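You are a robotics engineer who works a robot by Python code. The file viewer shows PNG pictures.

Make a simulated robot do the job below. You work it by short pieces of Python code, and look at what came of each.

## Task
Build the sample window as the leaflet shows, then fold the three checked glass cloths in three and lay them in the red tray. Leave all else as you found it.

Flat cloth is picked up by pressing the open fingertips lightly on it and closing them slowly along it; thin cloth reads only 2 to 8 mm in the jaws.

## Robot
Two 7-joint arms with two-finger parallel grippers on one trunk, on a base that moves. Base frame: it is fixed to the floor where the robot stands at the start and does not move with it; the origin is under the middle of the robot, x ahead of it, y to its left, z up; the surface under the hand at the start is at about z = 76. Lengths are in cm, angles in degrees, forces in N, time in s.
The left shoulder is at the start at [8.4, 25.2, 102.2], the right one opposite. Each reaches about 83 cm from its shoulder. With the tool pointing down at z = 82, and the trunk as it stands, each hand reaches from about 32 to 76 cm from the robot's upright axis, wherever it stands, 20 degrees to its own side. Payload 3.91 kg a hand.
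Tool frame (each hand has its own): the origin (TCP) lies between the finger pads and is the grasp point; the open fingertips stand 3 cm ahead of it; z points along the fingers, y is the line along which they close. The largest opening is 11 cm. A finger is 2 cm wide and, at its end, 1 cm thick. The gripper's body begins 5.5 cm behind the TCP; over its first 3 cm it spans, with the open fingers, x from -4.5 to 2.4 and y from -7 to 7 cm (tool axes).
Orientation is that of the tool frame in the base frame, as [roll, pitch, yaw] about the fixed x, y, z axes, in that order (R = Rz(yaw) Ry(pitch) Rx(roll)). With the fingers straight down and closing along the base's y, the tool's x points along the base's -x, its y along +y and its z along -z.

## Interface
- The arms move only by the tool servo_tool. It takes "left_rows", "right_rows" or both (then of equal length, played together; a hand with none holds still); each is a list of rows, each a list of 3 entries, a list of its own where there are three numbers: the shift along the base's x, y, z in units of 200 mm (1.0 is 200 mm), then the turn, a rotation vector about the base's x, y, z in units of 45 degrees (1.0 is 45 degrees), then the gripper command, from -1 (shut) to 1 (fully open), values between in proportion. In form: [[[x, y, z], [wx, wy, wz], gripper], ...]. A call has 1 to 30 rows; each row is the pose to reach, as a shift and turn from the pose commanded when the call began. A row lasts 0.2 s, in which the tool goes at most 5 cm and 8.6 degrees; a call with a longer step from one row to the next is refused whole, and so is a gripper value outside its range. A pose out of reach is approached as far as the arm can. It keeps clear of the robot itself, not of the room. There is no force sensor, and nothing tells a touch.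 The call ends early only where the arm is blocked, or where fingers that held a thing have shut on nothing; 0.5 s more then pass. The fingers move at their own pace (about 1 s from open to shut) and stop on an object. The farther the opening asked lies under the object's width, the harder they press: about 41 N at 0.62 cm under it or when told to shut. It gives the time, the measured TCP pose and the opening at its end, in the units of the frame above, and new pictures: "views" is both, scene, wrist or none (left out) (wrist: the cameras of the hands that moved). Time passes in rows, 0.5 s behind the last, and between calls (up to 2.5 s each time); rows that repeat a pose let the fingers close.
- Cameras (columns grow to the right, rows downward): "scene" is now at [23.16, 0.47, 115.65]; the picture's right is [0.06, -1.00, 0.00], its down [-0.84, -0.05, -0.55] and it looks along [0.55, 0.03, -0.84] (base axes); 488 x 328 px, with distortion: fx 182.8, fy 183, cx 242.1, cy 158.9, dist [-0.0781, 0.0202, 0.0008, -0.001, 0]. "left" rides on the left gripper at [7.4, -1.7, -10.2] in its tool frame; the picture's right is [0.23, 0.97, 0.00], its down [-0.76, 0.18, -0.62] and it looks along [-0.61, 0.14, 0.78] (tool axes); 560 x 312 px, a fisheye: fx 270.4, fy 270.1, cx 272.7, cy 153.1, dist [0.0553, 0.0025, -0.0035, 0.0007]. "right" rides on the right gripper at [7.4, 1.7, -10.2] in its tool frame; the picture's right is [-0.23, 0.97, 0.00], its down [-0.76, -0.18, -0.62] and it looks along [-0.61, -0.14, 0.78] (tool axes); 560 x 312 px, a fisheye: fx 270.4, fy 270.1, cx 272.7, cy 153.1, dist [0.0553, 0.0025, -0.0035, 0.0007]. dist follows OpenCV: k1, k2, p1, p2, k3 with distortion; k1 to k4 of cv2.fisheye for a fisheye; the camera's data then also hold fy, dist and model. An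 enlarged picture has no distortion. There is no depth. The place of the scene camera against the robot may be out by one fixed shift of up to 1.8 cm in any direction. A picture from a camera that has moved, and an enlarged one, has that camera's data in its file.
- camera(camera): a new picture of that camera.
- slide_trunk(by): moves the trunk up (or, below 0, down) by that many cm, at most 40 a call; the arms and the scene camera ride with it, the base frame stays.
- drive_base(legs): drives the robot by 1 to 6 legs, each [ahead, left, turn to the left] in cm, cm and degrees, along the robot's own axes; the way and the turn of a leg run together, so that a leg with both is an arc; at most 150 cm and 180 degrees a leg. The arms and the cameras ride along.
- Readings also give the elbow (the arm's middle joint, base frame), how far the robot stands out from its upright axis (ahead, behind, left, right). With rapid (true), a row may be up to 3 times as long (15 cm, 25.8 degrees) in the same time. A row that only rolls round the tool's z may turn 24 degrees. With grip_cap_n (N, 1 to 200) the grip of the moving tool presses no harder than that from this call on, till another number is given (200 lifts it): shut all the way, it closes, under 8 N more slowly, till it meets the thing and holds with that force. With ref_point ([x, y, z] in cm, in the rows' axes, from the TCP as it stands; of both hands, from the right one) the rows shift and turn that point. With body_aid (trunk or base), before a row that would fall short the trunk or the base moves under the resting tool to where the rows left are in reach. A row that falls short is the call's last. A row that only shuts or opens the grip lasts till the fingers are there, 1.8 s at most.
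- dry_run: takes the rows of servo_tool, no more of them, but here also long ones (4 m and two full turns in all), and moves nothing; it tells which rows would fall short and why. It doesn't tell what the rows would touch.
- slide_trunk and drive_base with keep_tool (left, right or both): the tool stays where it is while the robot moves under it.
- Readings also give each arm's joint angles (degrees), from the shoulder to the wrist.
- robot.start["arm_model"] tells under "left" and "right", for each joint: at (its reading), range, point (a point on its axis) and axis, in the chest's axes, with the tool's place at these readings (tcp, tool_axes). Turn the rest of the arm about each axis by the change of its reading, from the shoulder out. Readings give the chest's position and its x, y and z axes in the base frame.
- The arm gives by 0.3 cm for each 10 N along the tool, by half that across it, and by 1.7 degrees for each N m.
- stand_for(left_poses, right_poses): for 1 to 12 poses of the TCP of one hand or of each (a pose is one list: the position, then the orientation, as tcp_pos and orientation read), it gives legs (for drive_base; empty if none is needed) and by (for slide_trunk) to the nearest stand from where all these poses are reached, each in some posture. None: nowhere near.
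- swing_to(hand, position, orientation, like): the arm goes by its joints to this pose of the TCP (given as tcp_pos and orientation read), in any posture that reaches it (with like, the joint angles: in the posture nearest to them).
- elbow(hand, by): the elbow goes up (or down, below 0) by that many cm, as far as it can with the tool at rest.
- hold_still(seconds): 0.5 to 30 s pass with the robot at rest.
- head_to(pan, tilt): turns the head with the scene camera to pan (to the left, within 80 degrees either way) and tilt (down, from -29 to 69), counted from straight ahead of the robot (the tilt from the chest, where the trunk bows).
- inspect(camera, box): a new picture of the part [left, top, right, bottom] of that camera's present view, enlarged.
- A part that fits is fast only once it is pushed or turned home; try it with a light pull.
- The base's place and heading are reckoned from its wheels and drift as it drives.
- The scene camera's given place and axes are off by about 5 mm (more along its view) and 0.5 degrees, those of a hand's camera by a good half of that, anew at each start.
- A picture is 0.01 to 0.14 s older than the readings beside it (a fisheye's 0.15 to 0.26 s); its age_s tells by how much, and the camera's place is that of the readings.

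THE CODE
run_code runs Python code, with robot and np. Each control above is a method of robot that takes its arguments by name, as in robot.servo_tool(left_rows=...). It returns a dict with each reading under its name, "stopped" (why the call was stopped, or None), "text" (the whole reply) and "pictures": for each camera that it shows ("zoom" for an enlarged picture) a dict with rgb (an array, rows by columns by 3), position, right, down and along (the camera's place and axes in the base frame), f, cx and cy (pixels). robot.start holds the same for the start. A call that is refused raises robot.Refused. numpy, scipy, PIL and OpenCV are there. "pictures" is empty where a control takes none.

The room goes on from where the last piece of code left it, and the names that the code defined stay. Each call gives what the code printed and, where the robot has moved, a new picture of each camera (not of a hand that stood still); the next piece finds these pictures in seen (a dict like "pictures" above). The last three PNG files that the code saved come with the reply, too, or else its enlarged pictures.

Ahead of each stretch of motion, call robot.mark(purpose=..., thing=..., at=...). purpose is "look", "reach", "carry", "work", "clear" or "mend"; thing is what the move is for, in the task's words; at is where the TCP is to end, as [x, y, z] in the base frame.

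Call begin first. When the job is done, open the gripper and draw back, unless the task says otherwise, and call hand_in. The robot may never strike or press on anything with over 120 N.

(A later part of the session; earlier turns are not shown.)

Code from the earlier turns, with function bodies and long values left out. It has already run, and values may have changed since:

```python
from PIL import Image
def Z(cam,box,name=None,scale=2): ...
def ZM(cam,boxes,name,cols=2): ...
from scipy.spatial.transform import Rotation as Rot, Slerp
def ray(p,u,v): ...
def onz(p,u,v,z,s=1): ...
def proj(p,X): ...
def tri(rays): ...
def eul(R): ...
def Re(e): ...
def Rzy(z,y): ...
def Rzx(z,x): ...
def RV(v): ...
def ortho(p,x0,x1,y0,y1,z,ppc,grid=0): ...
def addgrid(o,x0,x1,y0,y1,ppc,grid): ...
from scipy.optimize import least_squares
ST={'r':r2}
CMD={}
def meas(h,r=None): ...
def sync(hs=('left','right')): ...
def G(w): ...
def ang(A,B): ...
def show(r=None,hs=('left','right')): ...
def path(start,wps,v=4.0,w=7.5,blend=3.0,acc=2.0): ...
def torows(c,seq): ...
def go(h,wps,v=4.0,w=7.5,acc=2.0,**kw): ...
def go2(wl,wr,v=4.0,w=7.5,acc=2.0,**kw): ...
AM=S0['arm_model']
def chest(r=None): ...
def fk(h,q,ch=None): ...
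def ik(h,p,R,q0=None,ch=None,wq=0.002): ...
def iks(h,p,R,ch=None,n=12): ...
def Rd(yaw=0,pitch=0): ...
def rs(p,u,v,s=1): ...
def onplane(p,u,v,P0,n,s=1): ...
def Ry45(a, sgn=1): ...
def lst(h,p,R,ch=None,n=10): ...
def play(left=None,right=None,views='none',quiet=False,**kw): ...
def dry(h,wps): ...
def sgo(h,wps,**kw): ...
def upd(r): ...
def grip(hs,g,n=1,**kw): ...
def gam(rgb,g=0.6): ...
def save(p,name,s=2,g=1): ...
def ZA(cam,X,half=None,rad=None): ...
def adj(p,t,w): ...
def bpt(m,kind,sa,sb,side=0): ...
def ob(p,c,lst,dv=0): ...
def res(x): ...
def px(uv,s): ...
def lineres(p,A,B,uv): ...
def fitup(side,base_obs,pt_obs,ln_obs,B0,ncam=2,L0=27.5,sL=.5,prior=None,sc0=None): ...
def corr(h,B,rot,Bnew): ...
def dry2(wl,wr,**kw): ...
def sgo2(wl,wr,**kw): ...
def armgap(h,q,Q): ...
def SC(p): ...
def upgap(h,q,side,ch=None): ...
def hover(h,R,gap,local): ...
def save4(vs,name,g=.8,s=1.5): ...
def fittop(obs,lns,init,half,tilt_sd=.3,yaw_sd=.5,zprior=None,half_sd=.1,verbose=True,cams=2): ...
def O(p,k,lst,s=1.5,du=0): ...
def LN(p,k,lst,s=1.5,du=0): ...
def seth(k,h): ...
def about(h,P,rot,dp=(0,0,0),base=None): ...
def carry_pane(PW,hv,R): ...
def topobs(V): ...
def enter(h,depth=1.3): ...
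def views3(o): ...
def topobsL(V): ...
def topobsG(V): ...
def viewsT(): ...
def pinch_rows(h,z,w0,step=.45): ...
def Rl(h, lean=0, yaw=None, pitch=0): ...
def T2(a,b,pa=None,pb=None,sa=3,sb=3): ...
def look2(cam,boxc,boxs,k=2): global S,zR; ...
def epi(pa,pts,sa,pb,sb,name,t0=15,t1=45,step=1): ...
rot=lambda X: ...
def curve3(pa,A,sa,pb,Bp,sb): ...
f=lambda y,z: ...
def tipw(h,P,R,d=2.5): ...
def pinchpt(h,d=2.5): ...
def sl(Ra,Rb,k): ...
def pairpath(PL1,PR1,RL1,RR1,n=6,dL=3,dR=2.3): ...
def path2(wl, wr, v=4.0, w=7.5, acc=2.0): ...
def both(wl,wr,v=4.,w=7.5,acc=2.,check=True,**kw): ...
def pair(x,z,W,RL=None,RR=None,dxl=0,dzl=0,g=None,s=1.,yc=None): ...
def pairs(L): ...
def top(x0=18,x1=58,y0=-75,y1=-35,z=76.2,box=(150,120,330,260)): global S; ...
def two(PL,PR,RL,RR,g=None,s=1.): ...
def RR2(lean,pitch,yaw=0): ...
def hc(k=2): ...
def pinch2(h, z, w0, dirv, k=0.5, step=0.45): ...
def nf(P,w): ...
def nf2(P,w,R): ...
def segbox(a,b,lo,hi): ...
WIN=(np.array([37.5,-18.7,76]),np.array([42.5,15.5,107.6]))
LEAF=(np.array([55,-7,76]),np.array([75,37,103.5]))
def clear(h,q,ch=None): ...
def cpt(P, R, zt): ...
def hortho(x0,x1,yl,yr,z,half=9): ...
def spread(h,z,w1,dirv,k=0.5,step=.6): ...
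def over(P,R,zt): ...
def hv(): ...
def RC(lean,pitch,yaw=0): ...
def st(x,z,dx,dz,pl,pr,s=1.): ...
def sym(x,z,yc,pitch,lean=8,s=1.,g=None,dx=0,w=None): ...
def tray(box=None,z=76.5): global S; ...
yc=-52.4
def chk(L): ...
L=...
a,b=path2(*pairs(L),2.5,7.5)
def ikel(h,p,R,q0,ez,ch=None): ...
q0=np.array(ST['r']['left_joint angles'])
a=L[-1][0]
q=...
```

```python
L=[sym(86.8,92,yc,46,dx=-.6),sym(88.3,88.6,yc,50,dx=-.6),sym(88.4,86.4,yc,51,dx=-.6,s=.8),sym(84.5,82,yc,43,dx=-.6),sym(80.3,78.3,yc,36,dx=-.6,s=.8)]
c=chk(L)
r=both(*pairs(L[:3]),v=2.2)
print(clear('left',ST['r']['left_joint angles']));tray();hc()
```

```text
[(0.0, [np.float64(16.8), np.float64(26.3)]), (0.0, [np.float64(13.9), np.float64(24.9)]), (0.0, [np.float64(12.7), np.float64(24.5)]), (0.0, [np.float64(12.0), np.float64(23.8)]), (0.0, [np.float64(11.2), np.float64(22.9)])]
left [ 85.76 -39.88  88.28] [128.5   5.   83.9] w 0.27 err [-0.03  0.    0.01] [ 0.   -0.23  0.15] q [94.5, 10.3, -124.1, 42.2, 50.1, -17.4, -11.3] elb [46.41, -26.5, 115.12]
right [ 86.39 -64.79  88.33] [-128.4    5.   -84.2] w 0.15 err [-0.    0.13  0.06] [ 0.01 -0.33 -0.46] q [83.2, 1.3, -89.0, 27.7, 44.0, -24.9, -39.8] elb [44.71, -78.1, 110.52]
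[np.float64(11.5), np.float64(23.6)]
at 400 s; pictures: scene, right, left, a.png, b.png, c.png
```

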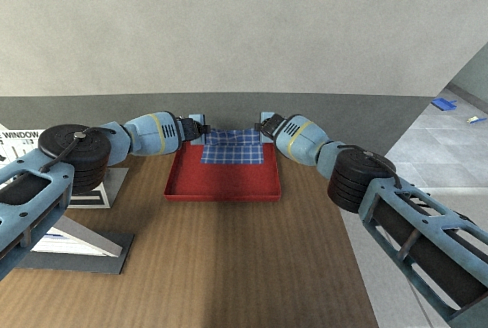

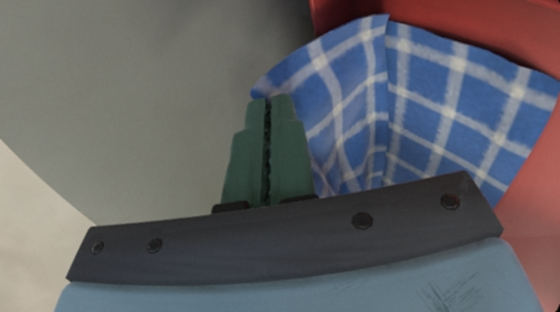

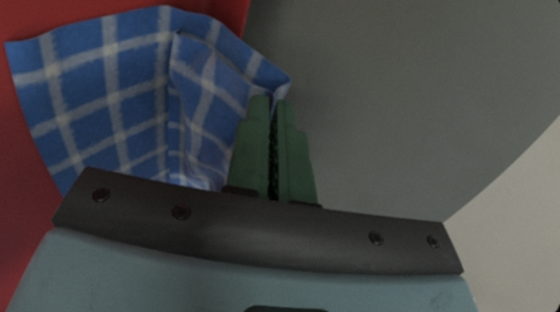

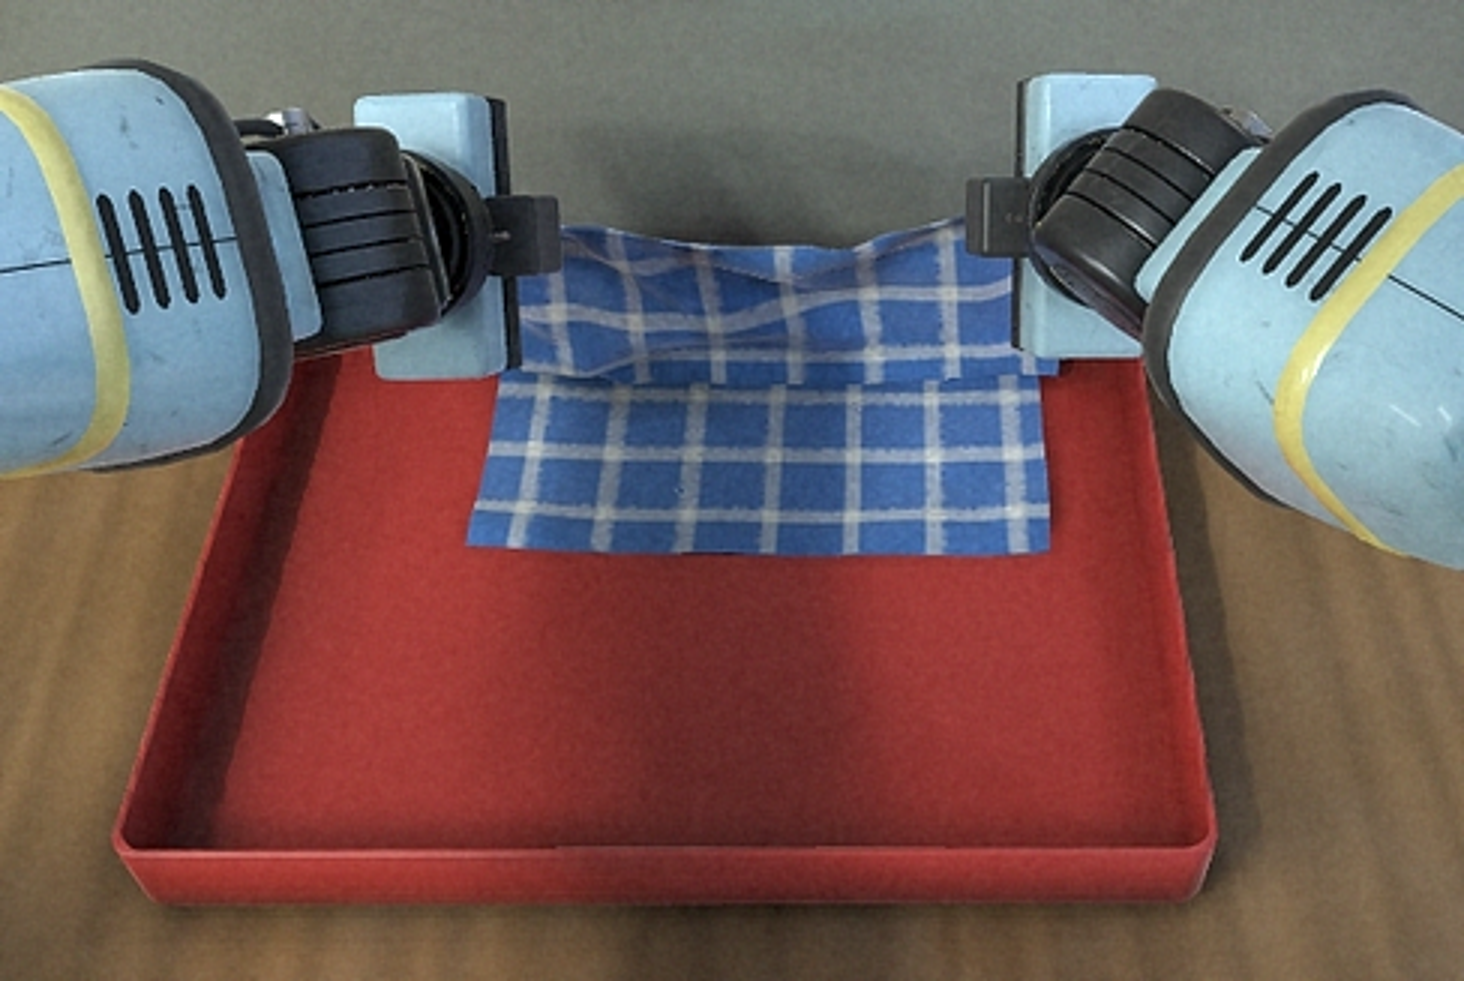

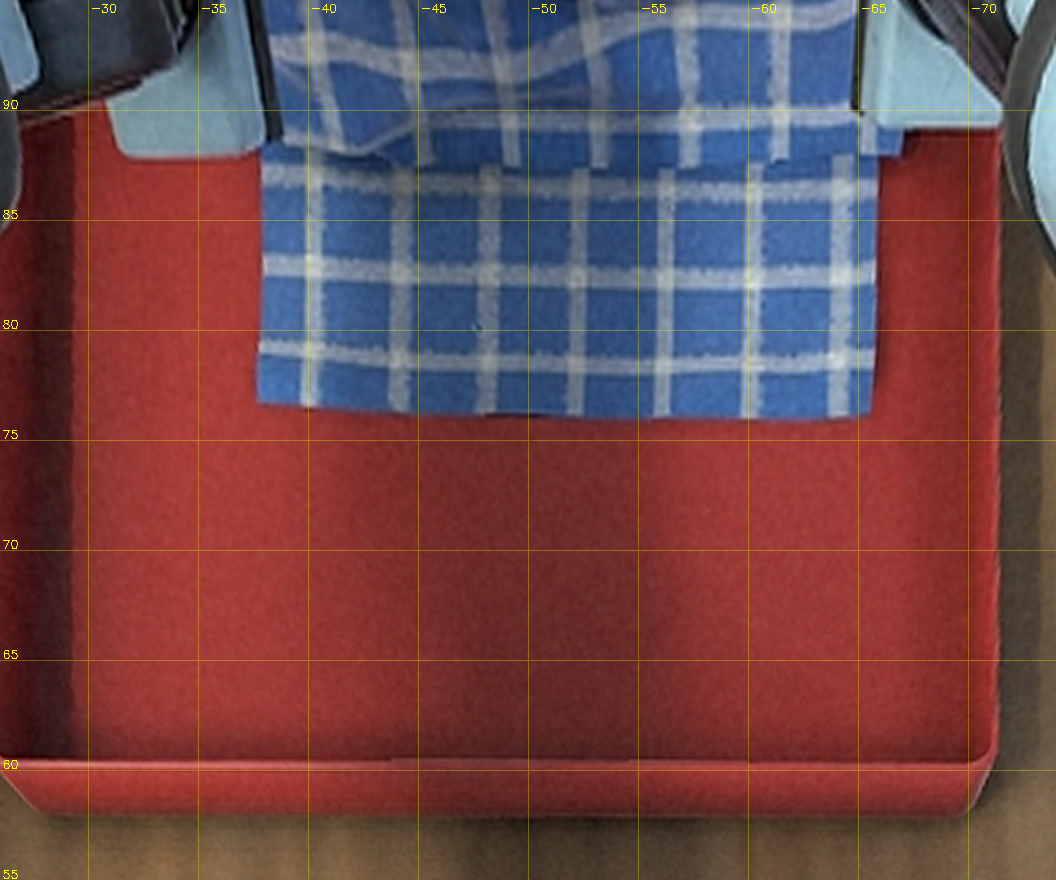

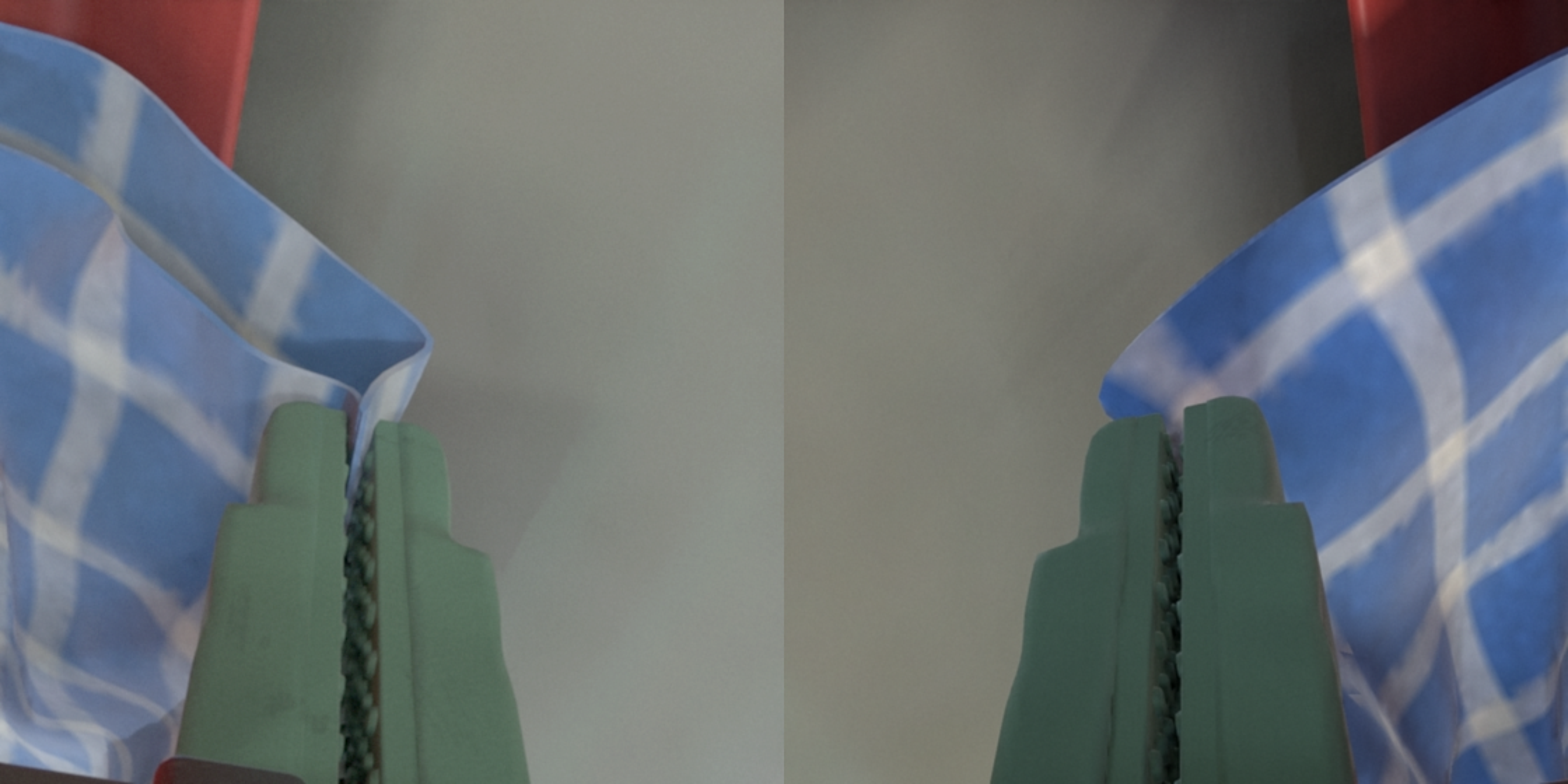

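```python
L=[sym(86,84,yc,46,dx=0),sym(83,81.2,yc,40,dx=.2),sym(78.7,78.2,yc,32,dx=.4,s=.8)]
c=chk(L)
robot.mark(purpose='work',thing='blue glass cloth: fold the rest back over the first third',at=[77.1,-52.4,80.7])
upd(robot.elbow(hand='left',by=2.5));print(ST['r']['left_elbow'],ST['r']['left_joint angles'])
c=chk(L)
r=both(*pairs(L[:2]),v=2.2)
print(clear('left',ST['r']['left_joint angles']));chk(L[2:]);tray();hc()
```

```text
[(0.0, [np.float64(11.2), np.float64(23.3)]), (0.0, [np.float64(10.5), np.float64(22.6)]), (0.0, [np.float64(9.5), np.float64(21.7)])]
[46.91, -28.6, 117.2] [99.3, 5.6, -143.1, 42.0, 51.0, -11.5, 6.5]
[(0.0, [np.float64(14.5), np.float64(25.7)]), (0.0, [np.float64(14.0), np.float64(25.1)]), (0.0, [np.float64(13.0), np.float64(24.0)])]
left [ 81.15 -39.89  83.41] [139.7   6.1  84.8] w 0.23 err [-0.04 -0.01 -0.07] [ 0.02 -0.03 -0.04] q [97.7, 8.7, -138.5, 48.1, 74.1, -15.9, -19.1] elb [46.7, -26.91, 116.42]
right [ 80.99 -64.97  83.42] [-140.     6.1  -84.7] w 0.15 err [-0.   -0.05 -0.06] [-0.05  0.27  0.17] q [80.3, 8.1, -89.2, 41.9, 48.7, -35.2, -40.2] elb [43.99, -82.09, 108.98]
[np.float64(12.7), np.float64(24.1)]
[(0.0, [np.float64(11.7), np.float64(23.1)])]
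at 403 s; pictures: scene, right, left, a.png, b.png, c.png
```

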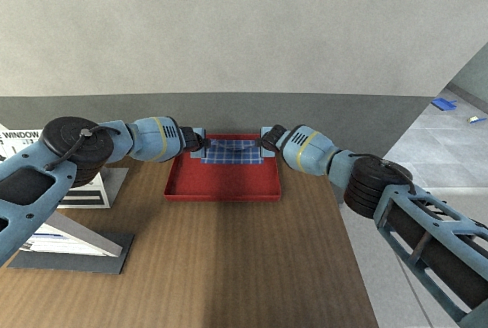

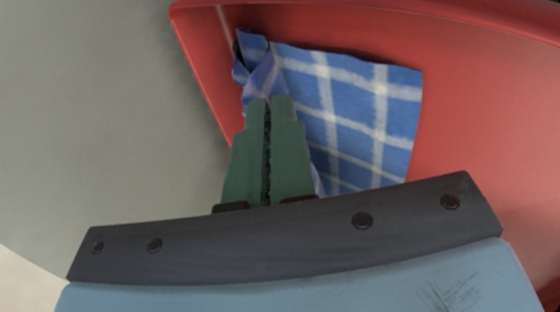

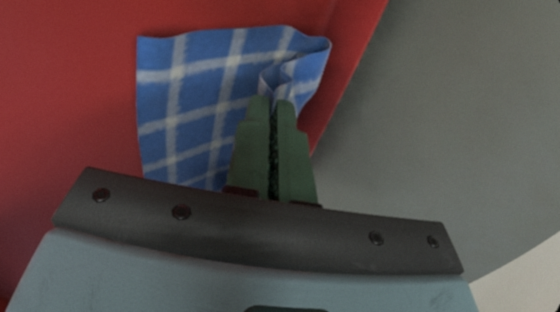

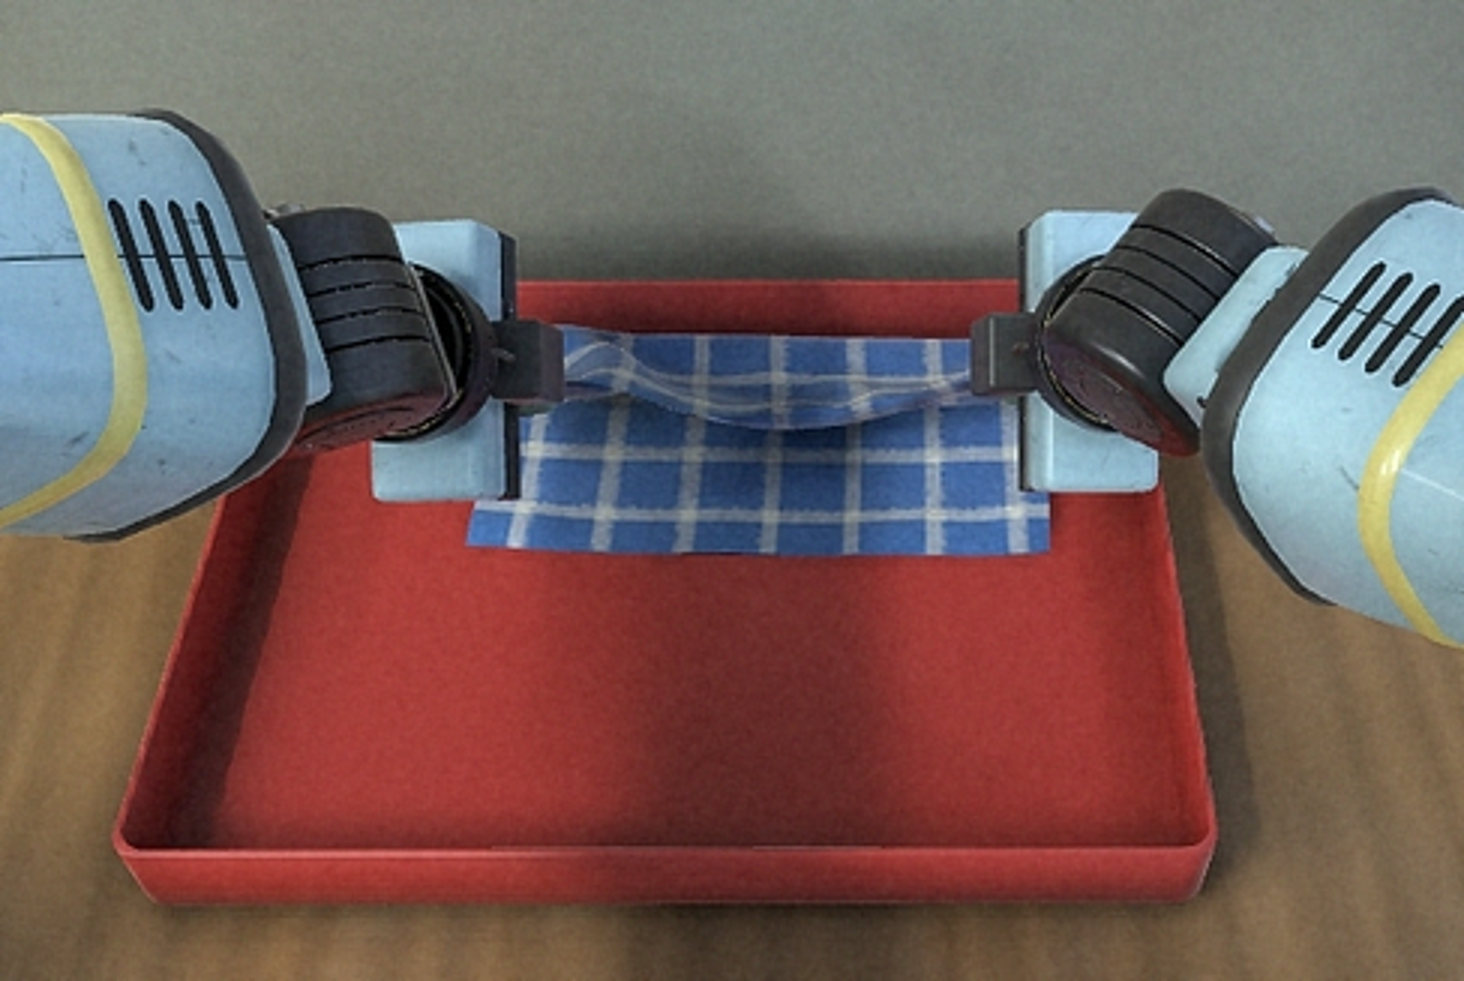

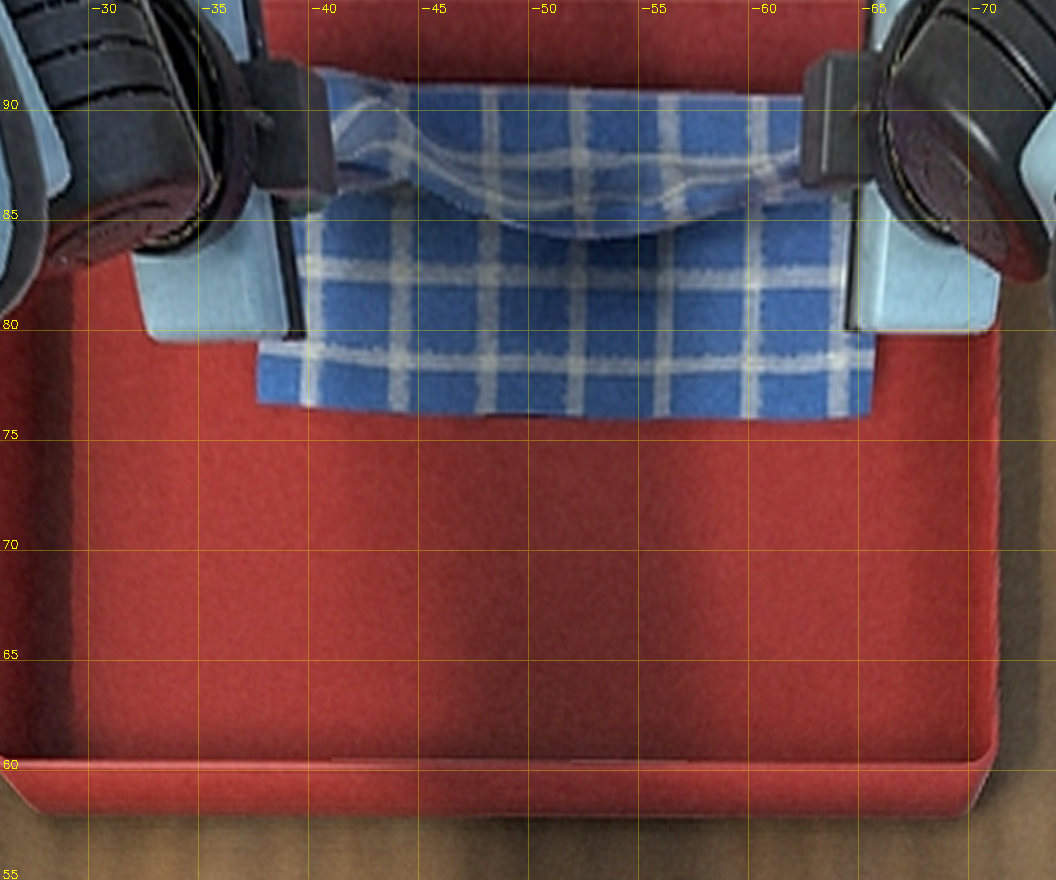

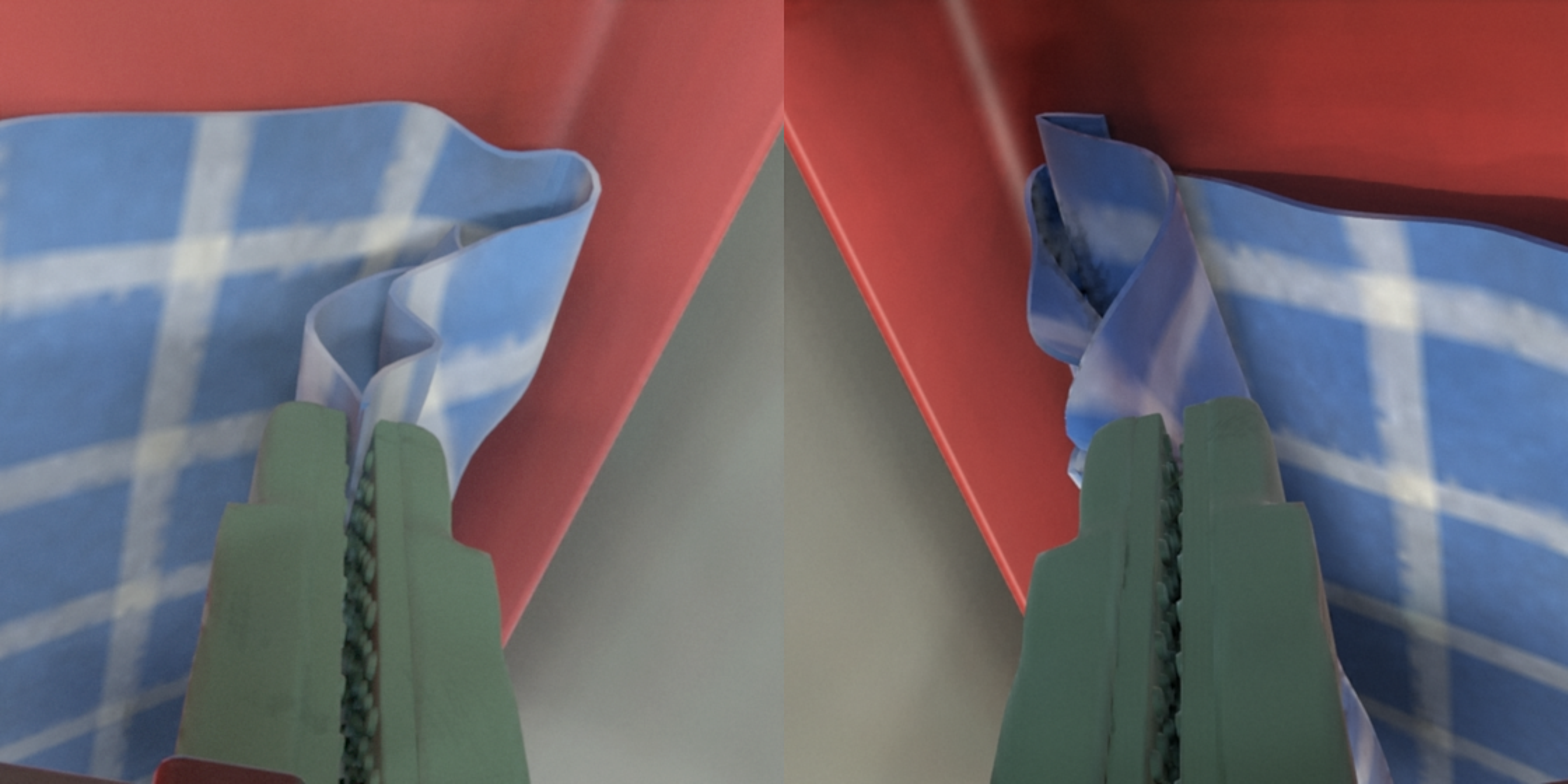

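```python
L=[sym(80,79.5,yc,36,dx=.4),sym(77.7,78.2,yc,31,dx=.5,s=.8)]
c=chk(L)
r=both(*pairs(L),v=2.)
print(clear('left',ST['r']['left_joint angles']));tray();hc()
```

```text
[(0.0, [np.float64(12.4), np.float64(23.5)]), (0.0, [np.float64(11.9), np.float64(23.0)])]
left [ 76.39 -39.9   80.74] [148.6   7.1  85.8] w 0.23 err [-0.03 -0.02 -0.01] [-0.26 -0.13 -0.04] q [92.8, 16.5, -122.0, 56.8, 71.2, -27.6, -28.8] elb [45.61, -23.0, 114.41]
right [ 75.93 -65.05  80.71] [-149.     6.9  -85.6] w 0.15 err [ 0.01 -0.13 -0.04] [0.03 0.25 0.29] q [78.5, 13.1, -89.7, 53.0, 52.0, -43.3, -38.5] elb [43.3, -85.0, 108.1]
[np.float64(8.6), np.float64(20.9)]
at 405 s; pictures: scene, right, left, a.png, b.png, c.png
```

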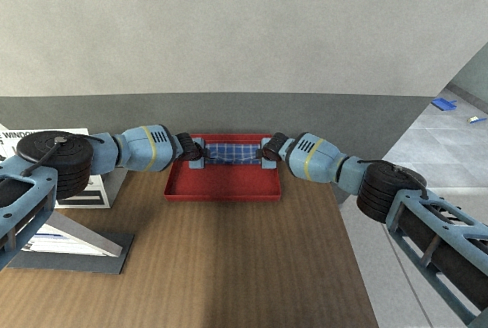

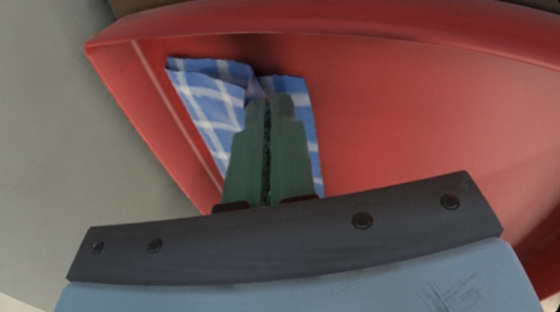

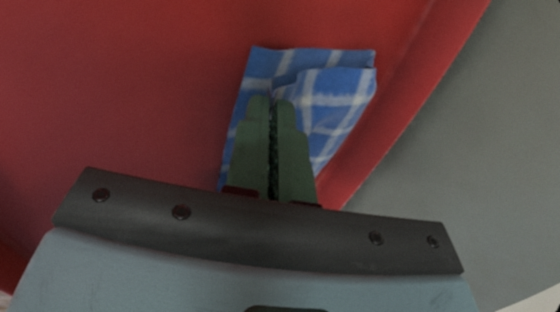

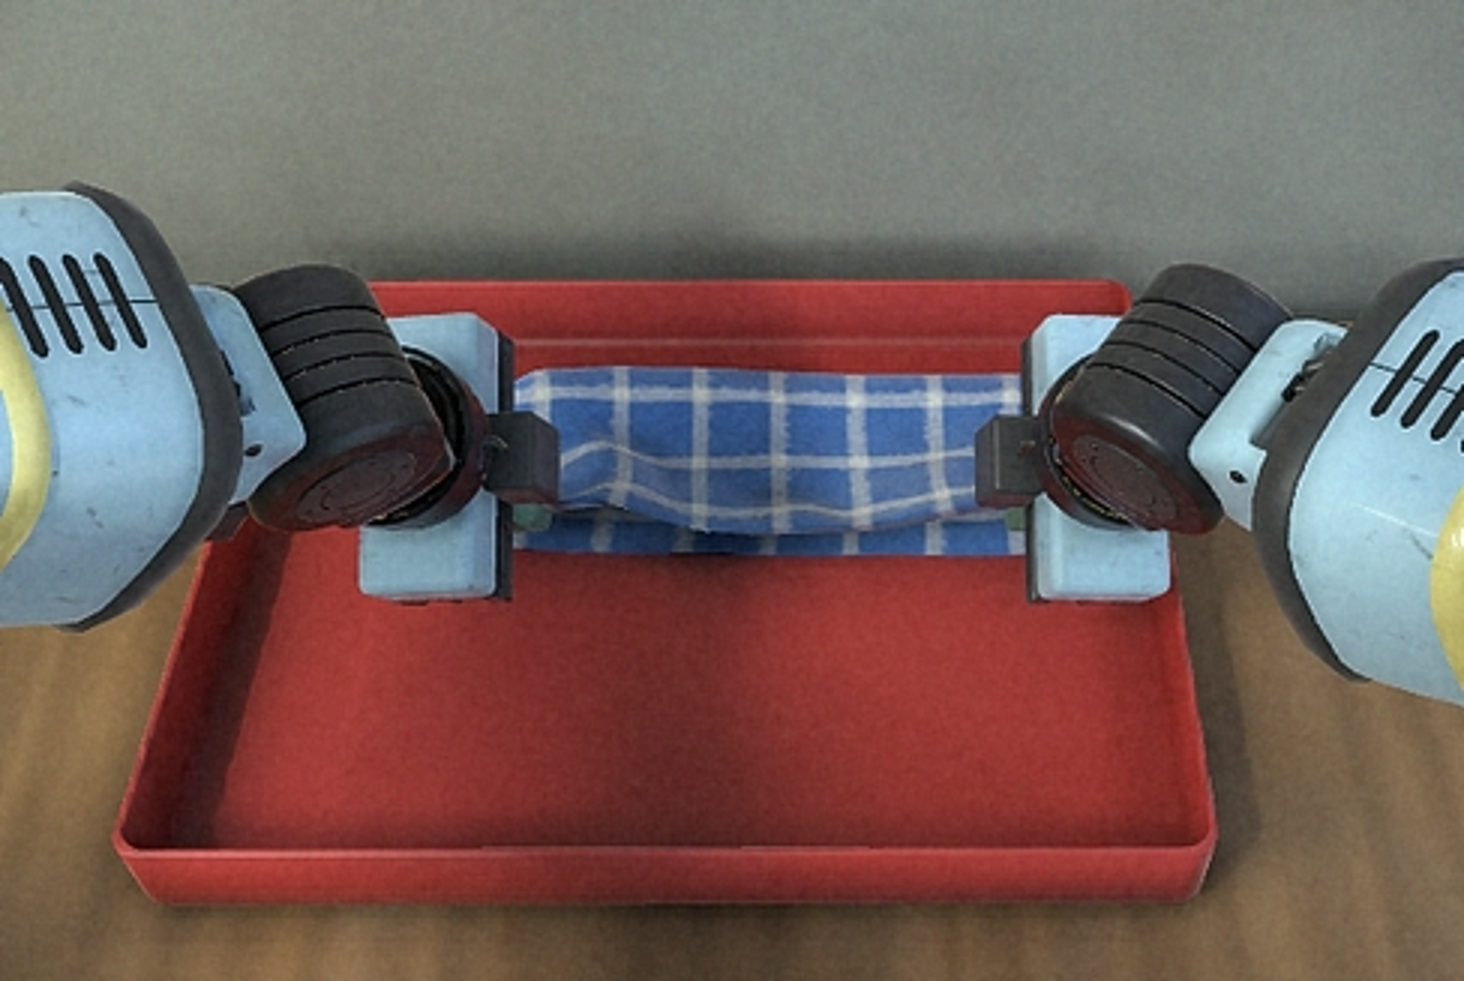

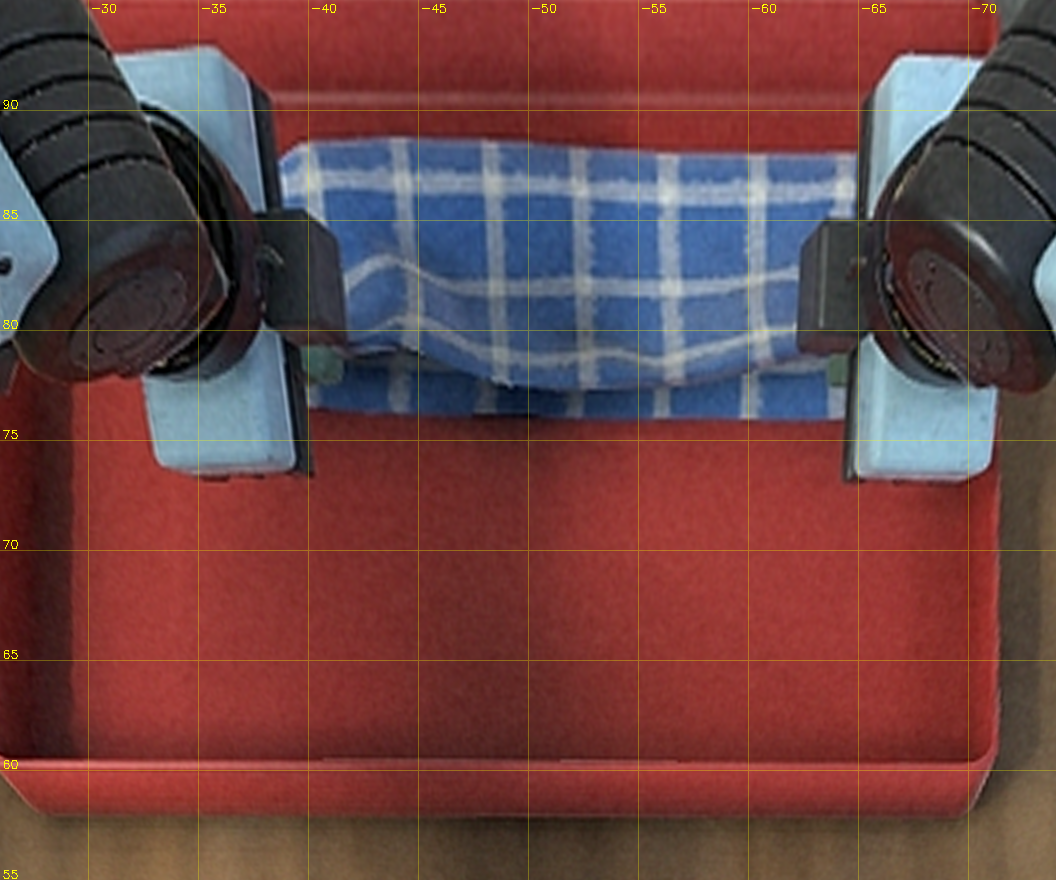

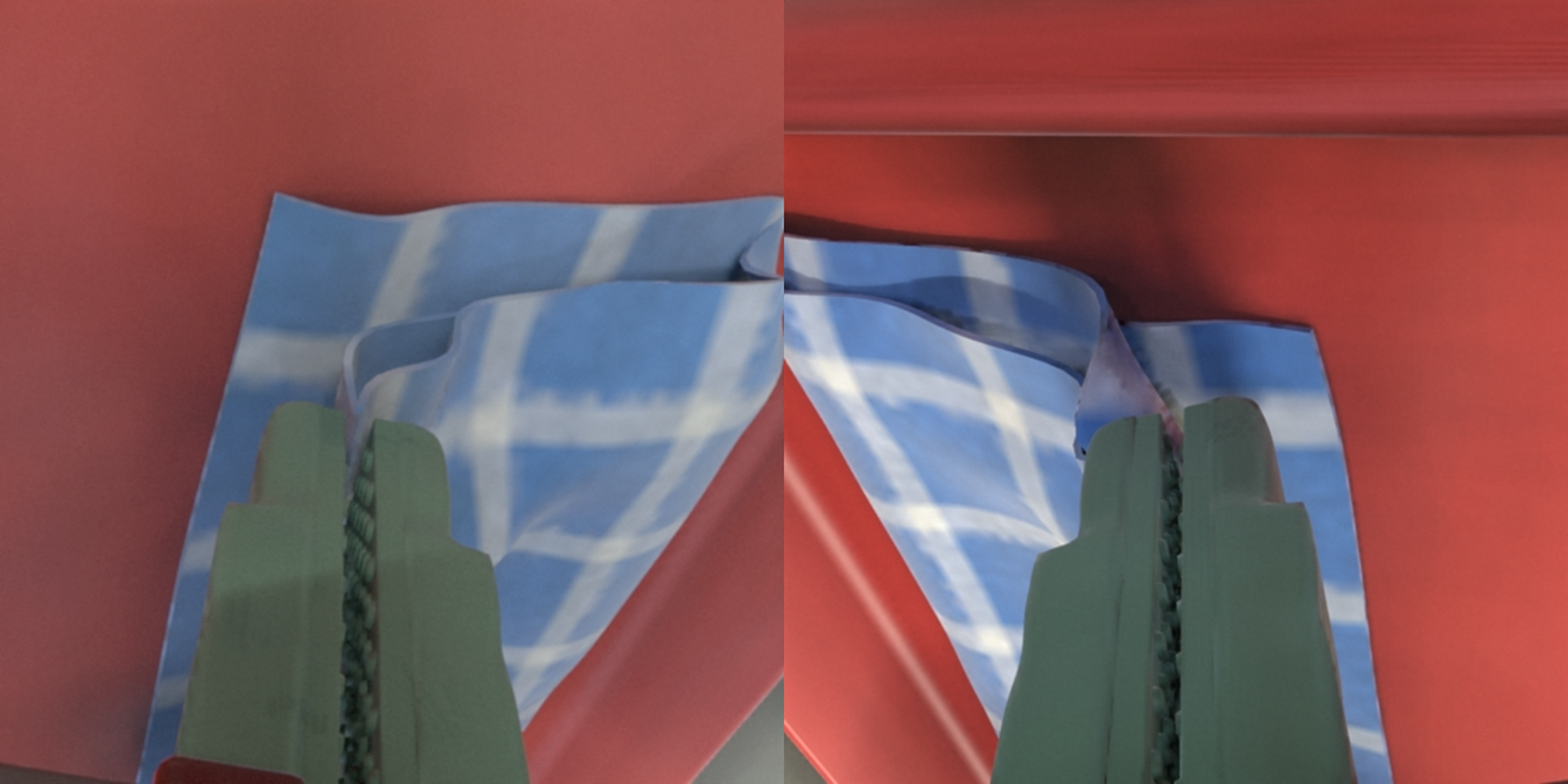

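```python
robot.mark(purpose='clear',thing='blue glass cloth',at=[66,-52.4,100])
upd(robot.elbow(hand='left',by=3));print(ST['r']['left_elbow'],clear('left',ST['r']['left_joint angles']))
L=[sym(77.4,78.5,yc,31,dx=.5,g=G(2.0),s=.06),sym(74.8,79.2,yc,31,dx=.5,g=G(2.2),s=.6),sym(73.5,84,yc,30,dx=.5),sym(68,98,yc,26,dx=.5,w=27)]
c=chk(L)
r=both(*pairs(L),v=3.5)
print(clear('left',ST['r']['left_joint angles']));tray()
```

```text
[46.61, -25.62, 117.2] [np.float64(12.5), np.float64(23.4)]
[(0.0, [np.float64(12.8), np.float64(23.5)]), (0.0, [np.float64(12.3), np.float64(22.5)]), (0.0, [np.float64(14.7), np.float64(23.6)]), (0.0, [np.float64(20.8), np.float64(29.2)])]
left [ 66.97 -38.48 100.68] [153.6   7.3  86.4] w 2.05 err [0.02 0.   0.01] [-0.12 -0.17 -0.05] q [122.1, 35.1, -122.9, 101.0, 75.8, -47.2, -18.0] elb [42.0, -12.9, 129.8]
right [ 66.41 -66.37 100.72] [-153.5    7.1  -86.6] w 2.01 err [-0.04 -0.05  0.05] [-0.07 -0.28 -0.16] q [93.7, 32.5, -84.2, 99.2, 59.7, -73.4, -23.1] elb [42.68, -95.8, 117.4]
[np.float64(18.6), np.float64(26.9)]
at 409 s; pictures: scene, right, left, a.png, b.png
```

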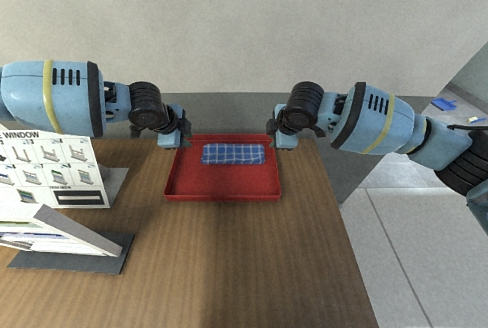

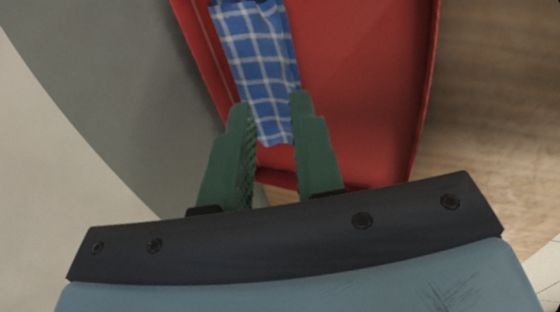

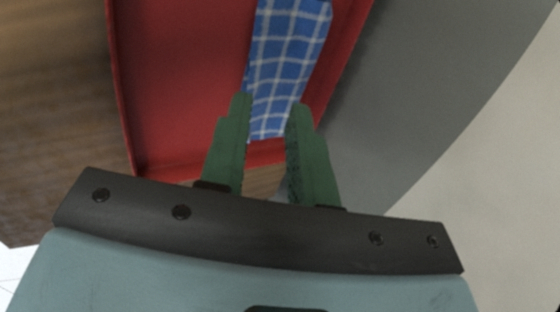

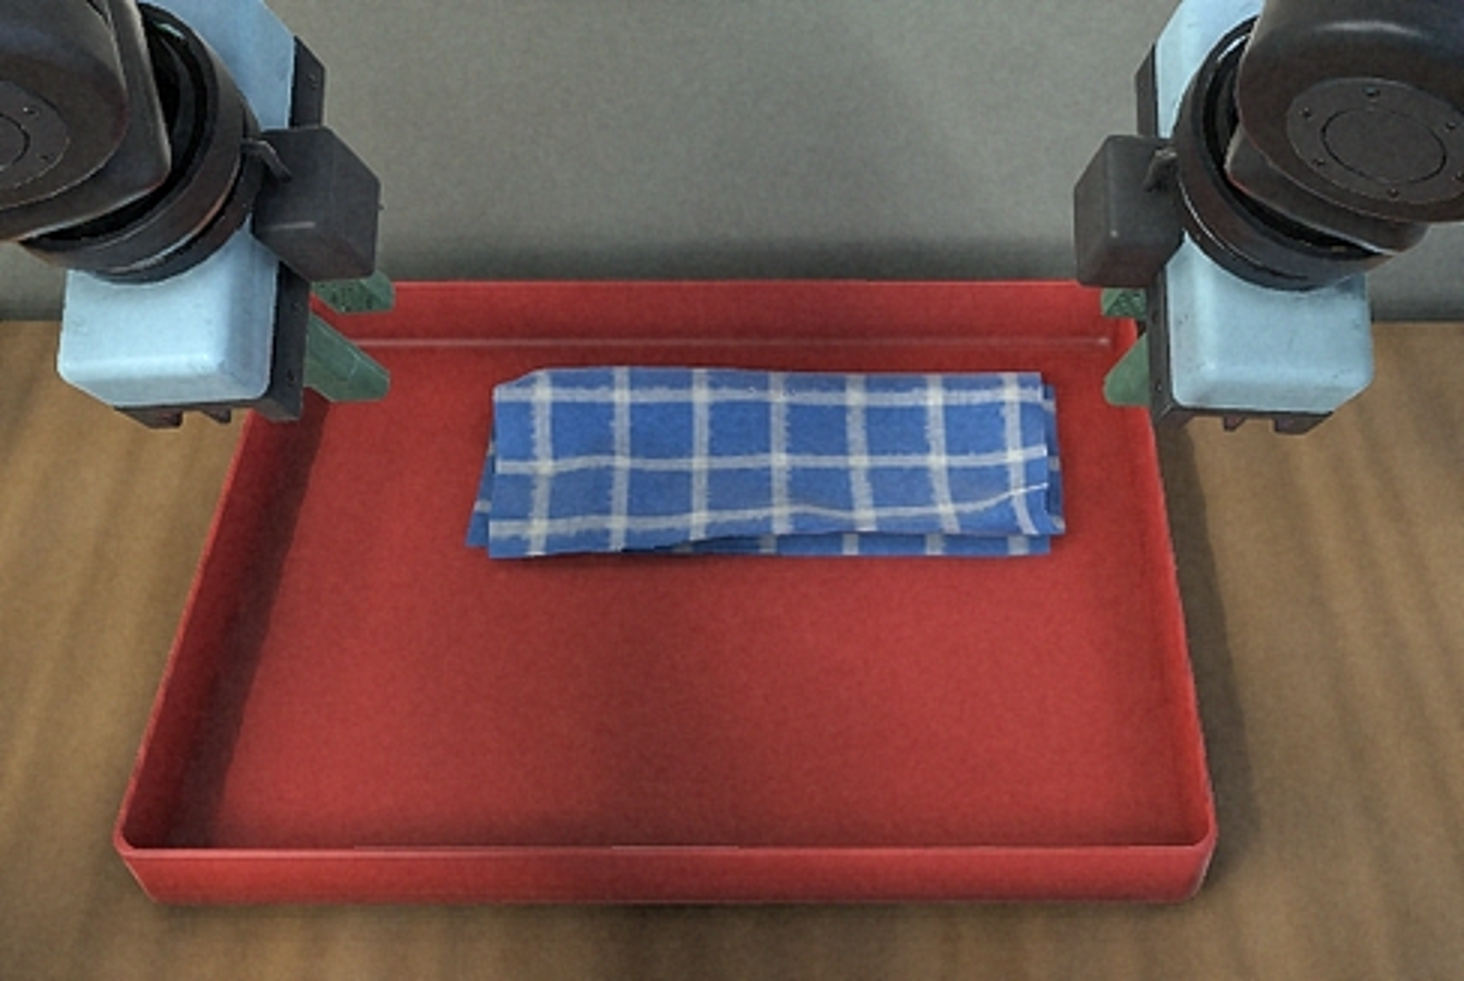

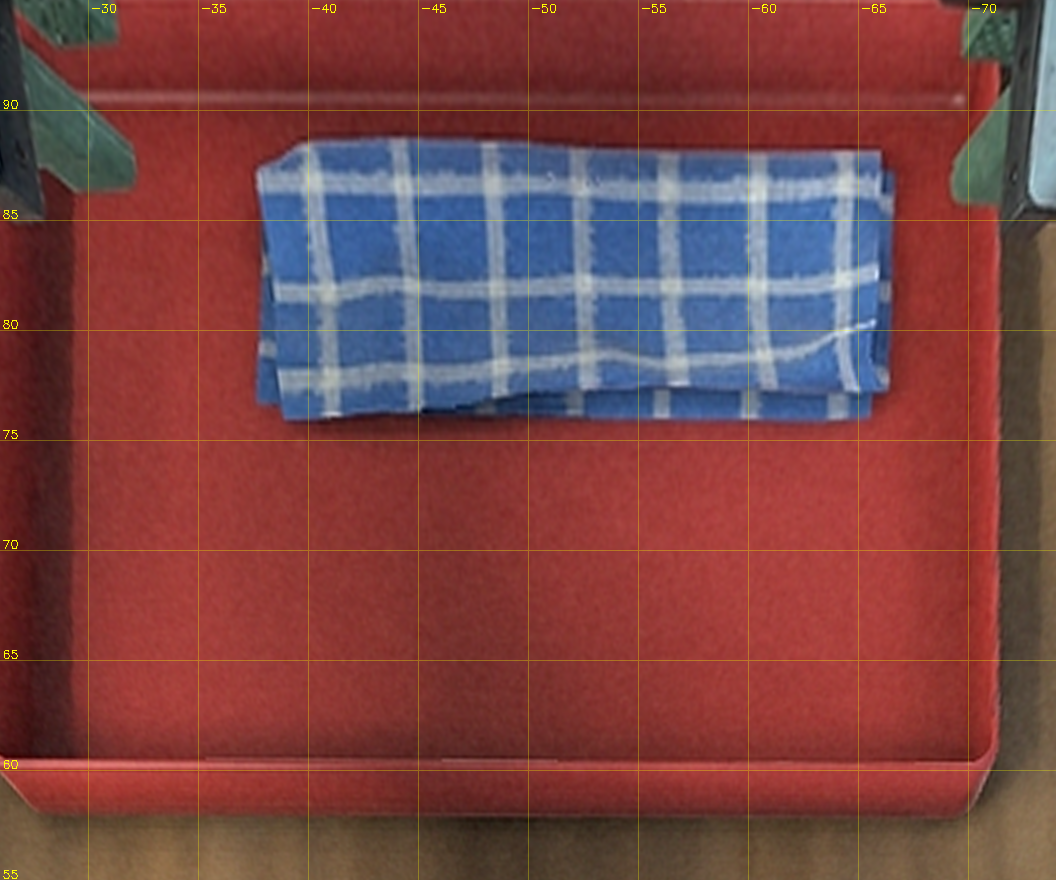

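```python
a=robot.inspect(camera='left',box=[210,0,370,160])['pictures']['zoom'];b=robot.inspect(camera='right',box=[170,0,330,160])['pictures']['zoom']
im=np.hstack([gam(a['rgb'],.7),b['rgb']]);Image.fromarray(im).resize((int(im.shape[1]*1.4),int(im.shape[0]*1.4)),Image.BICUBIC).save('c.png')
S=SC(robot.inspect(camera='scene',box=[0,170,160,290])['pictures']['zoom']);save(S,'a.png',3)
```

```text
at 409 s; pictures: c.png, a.png
```

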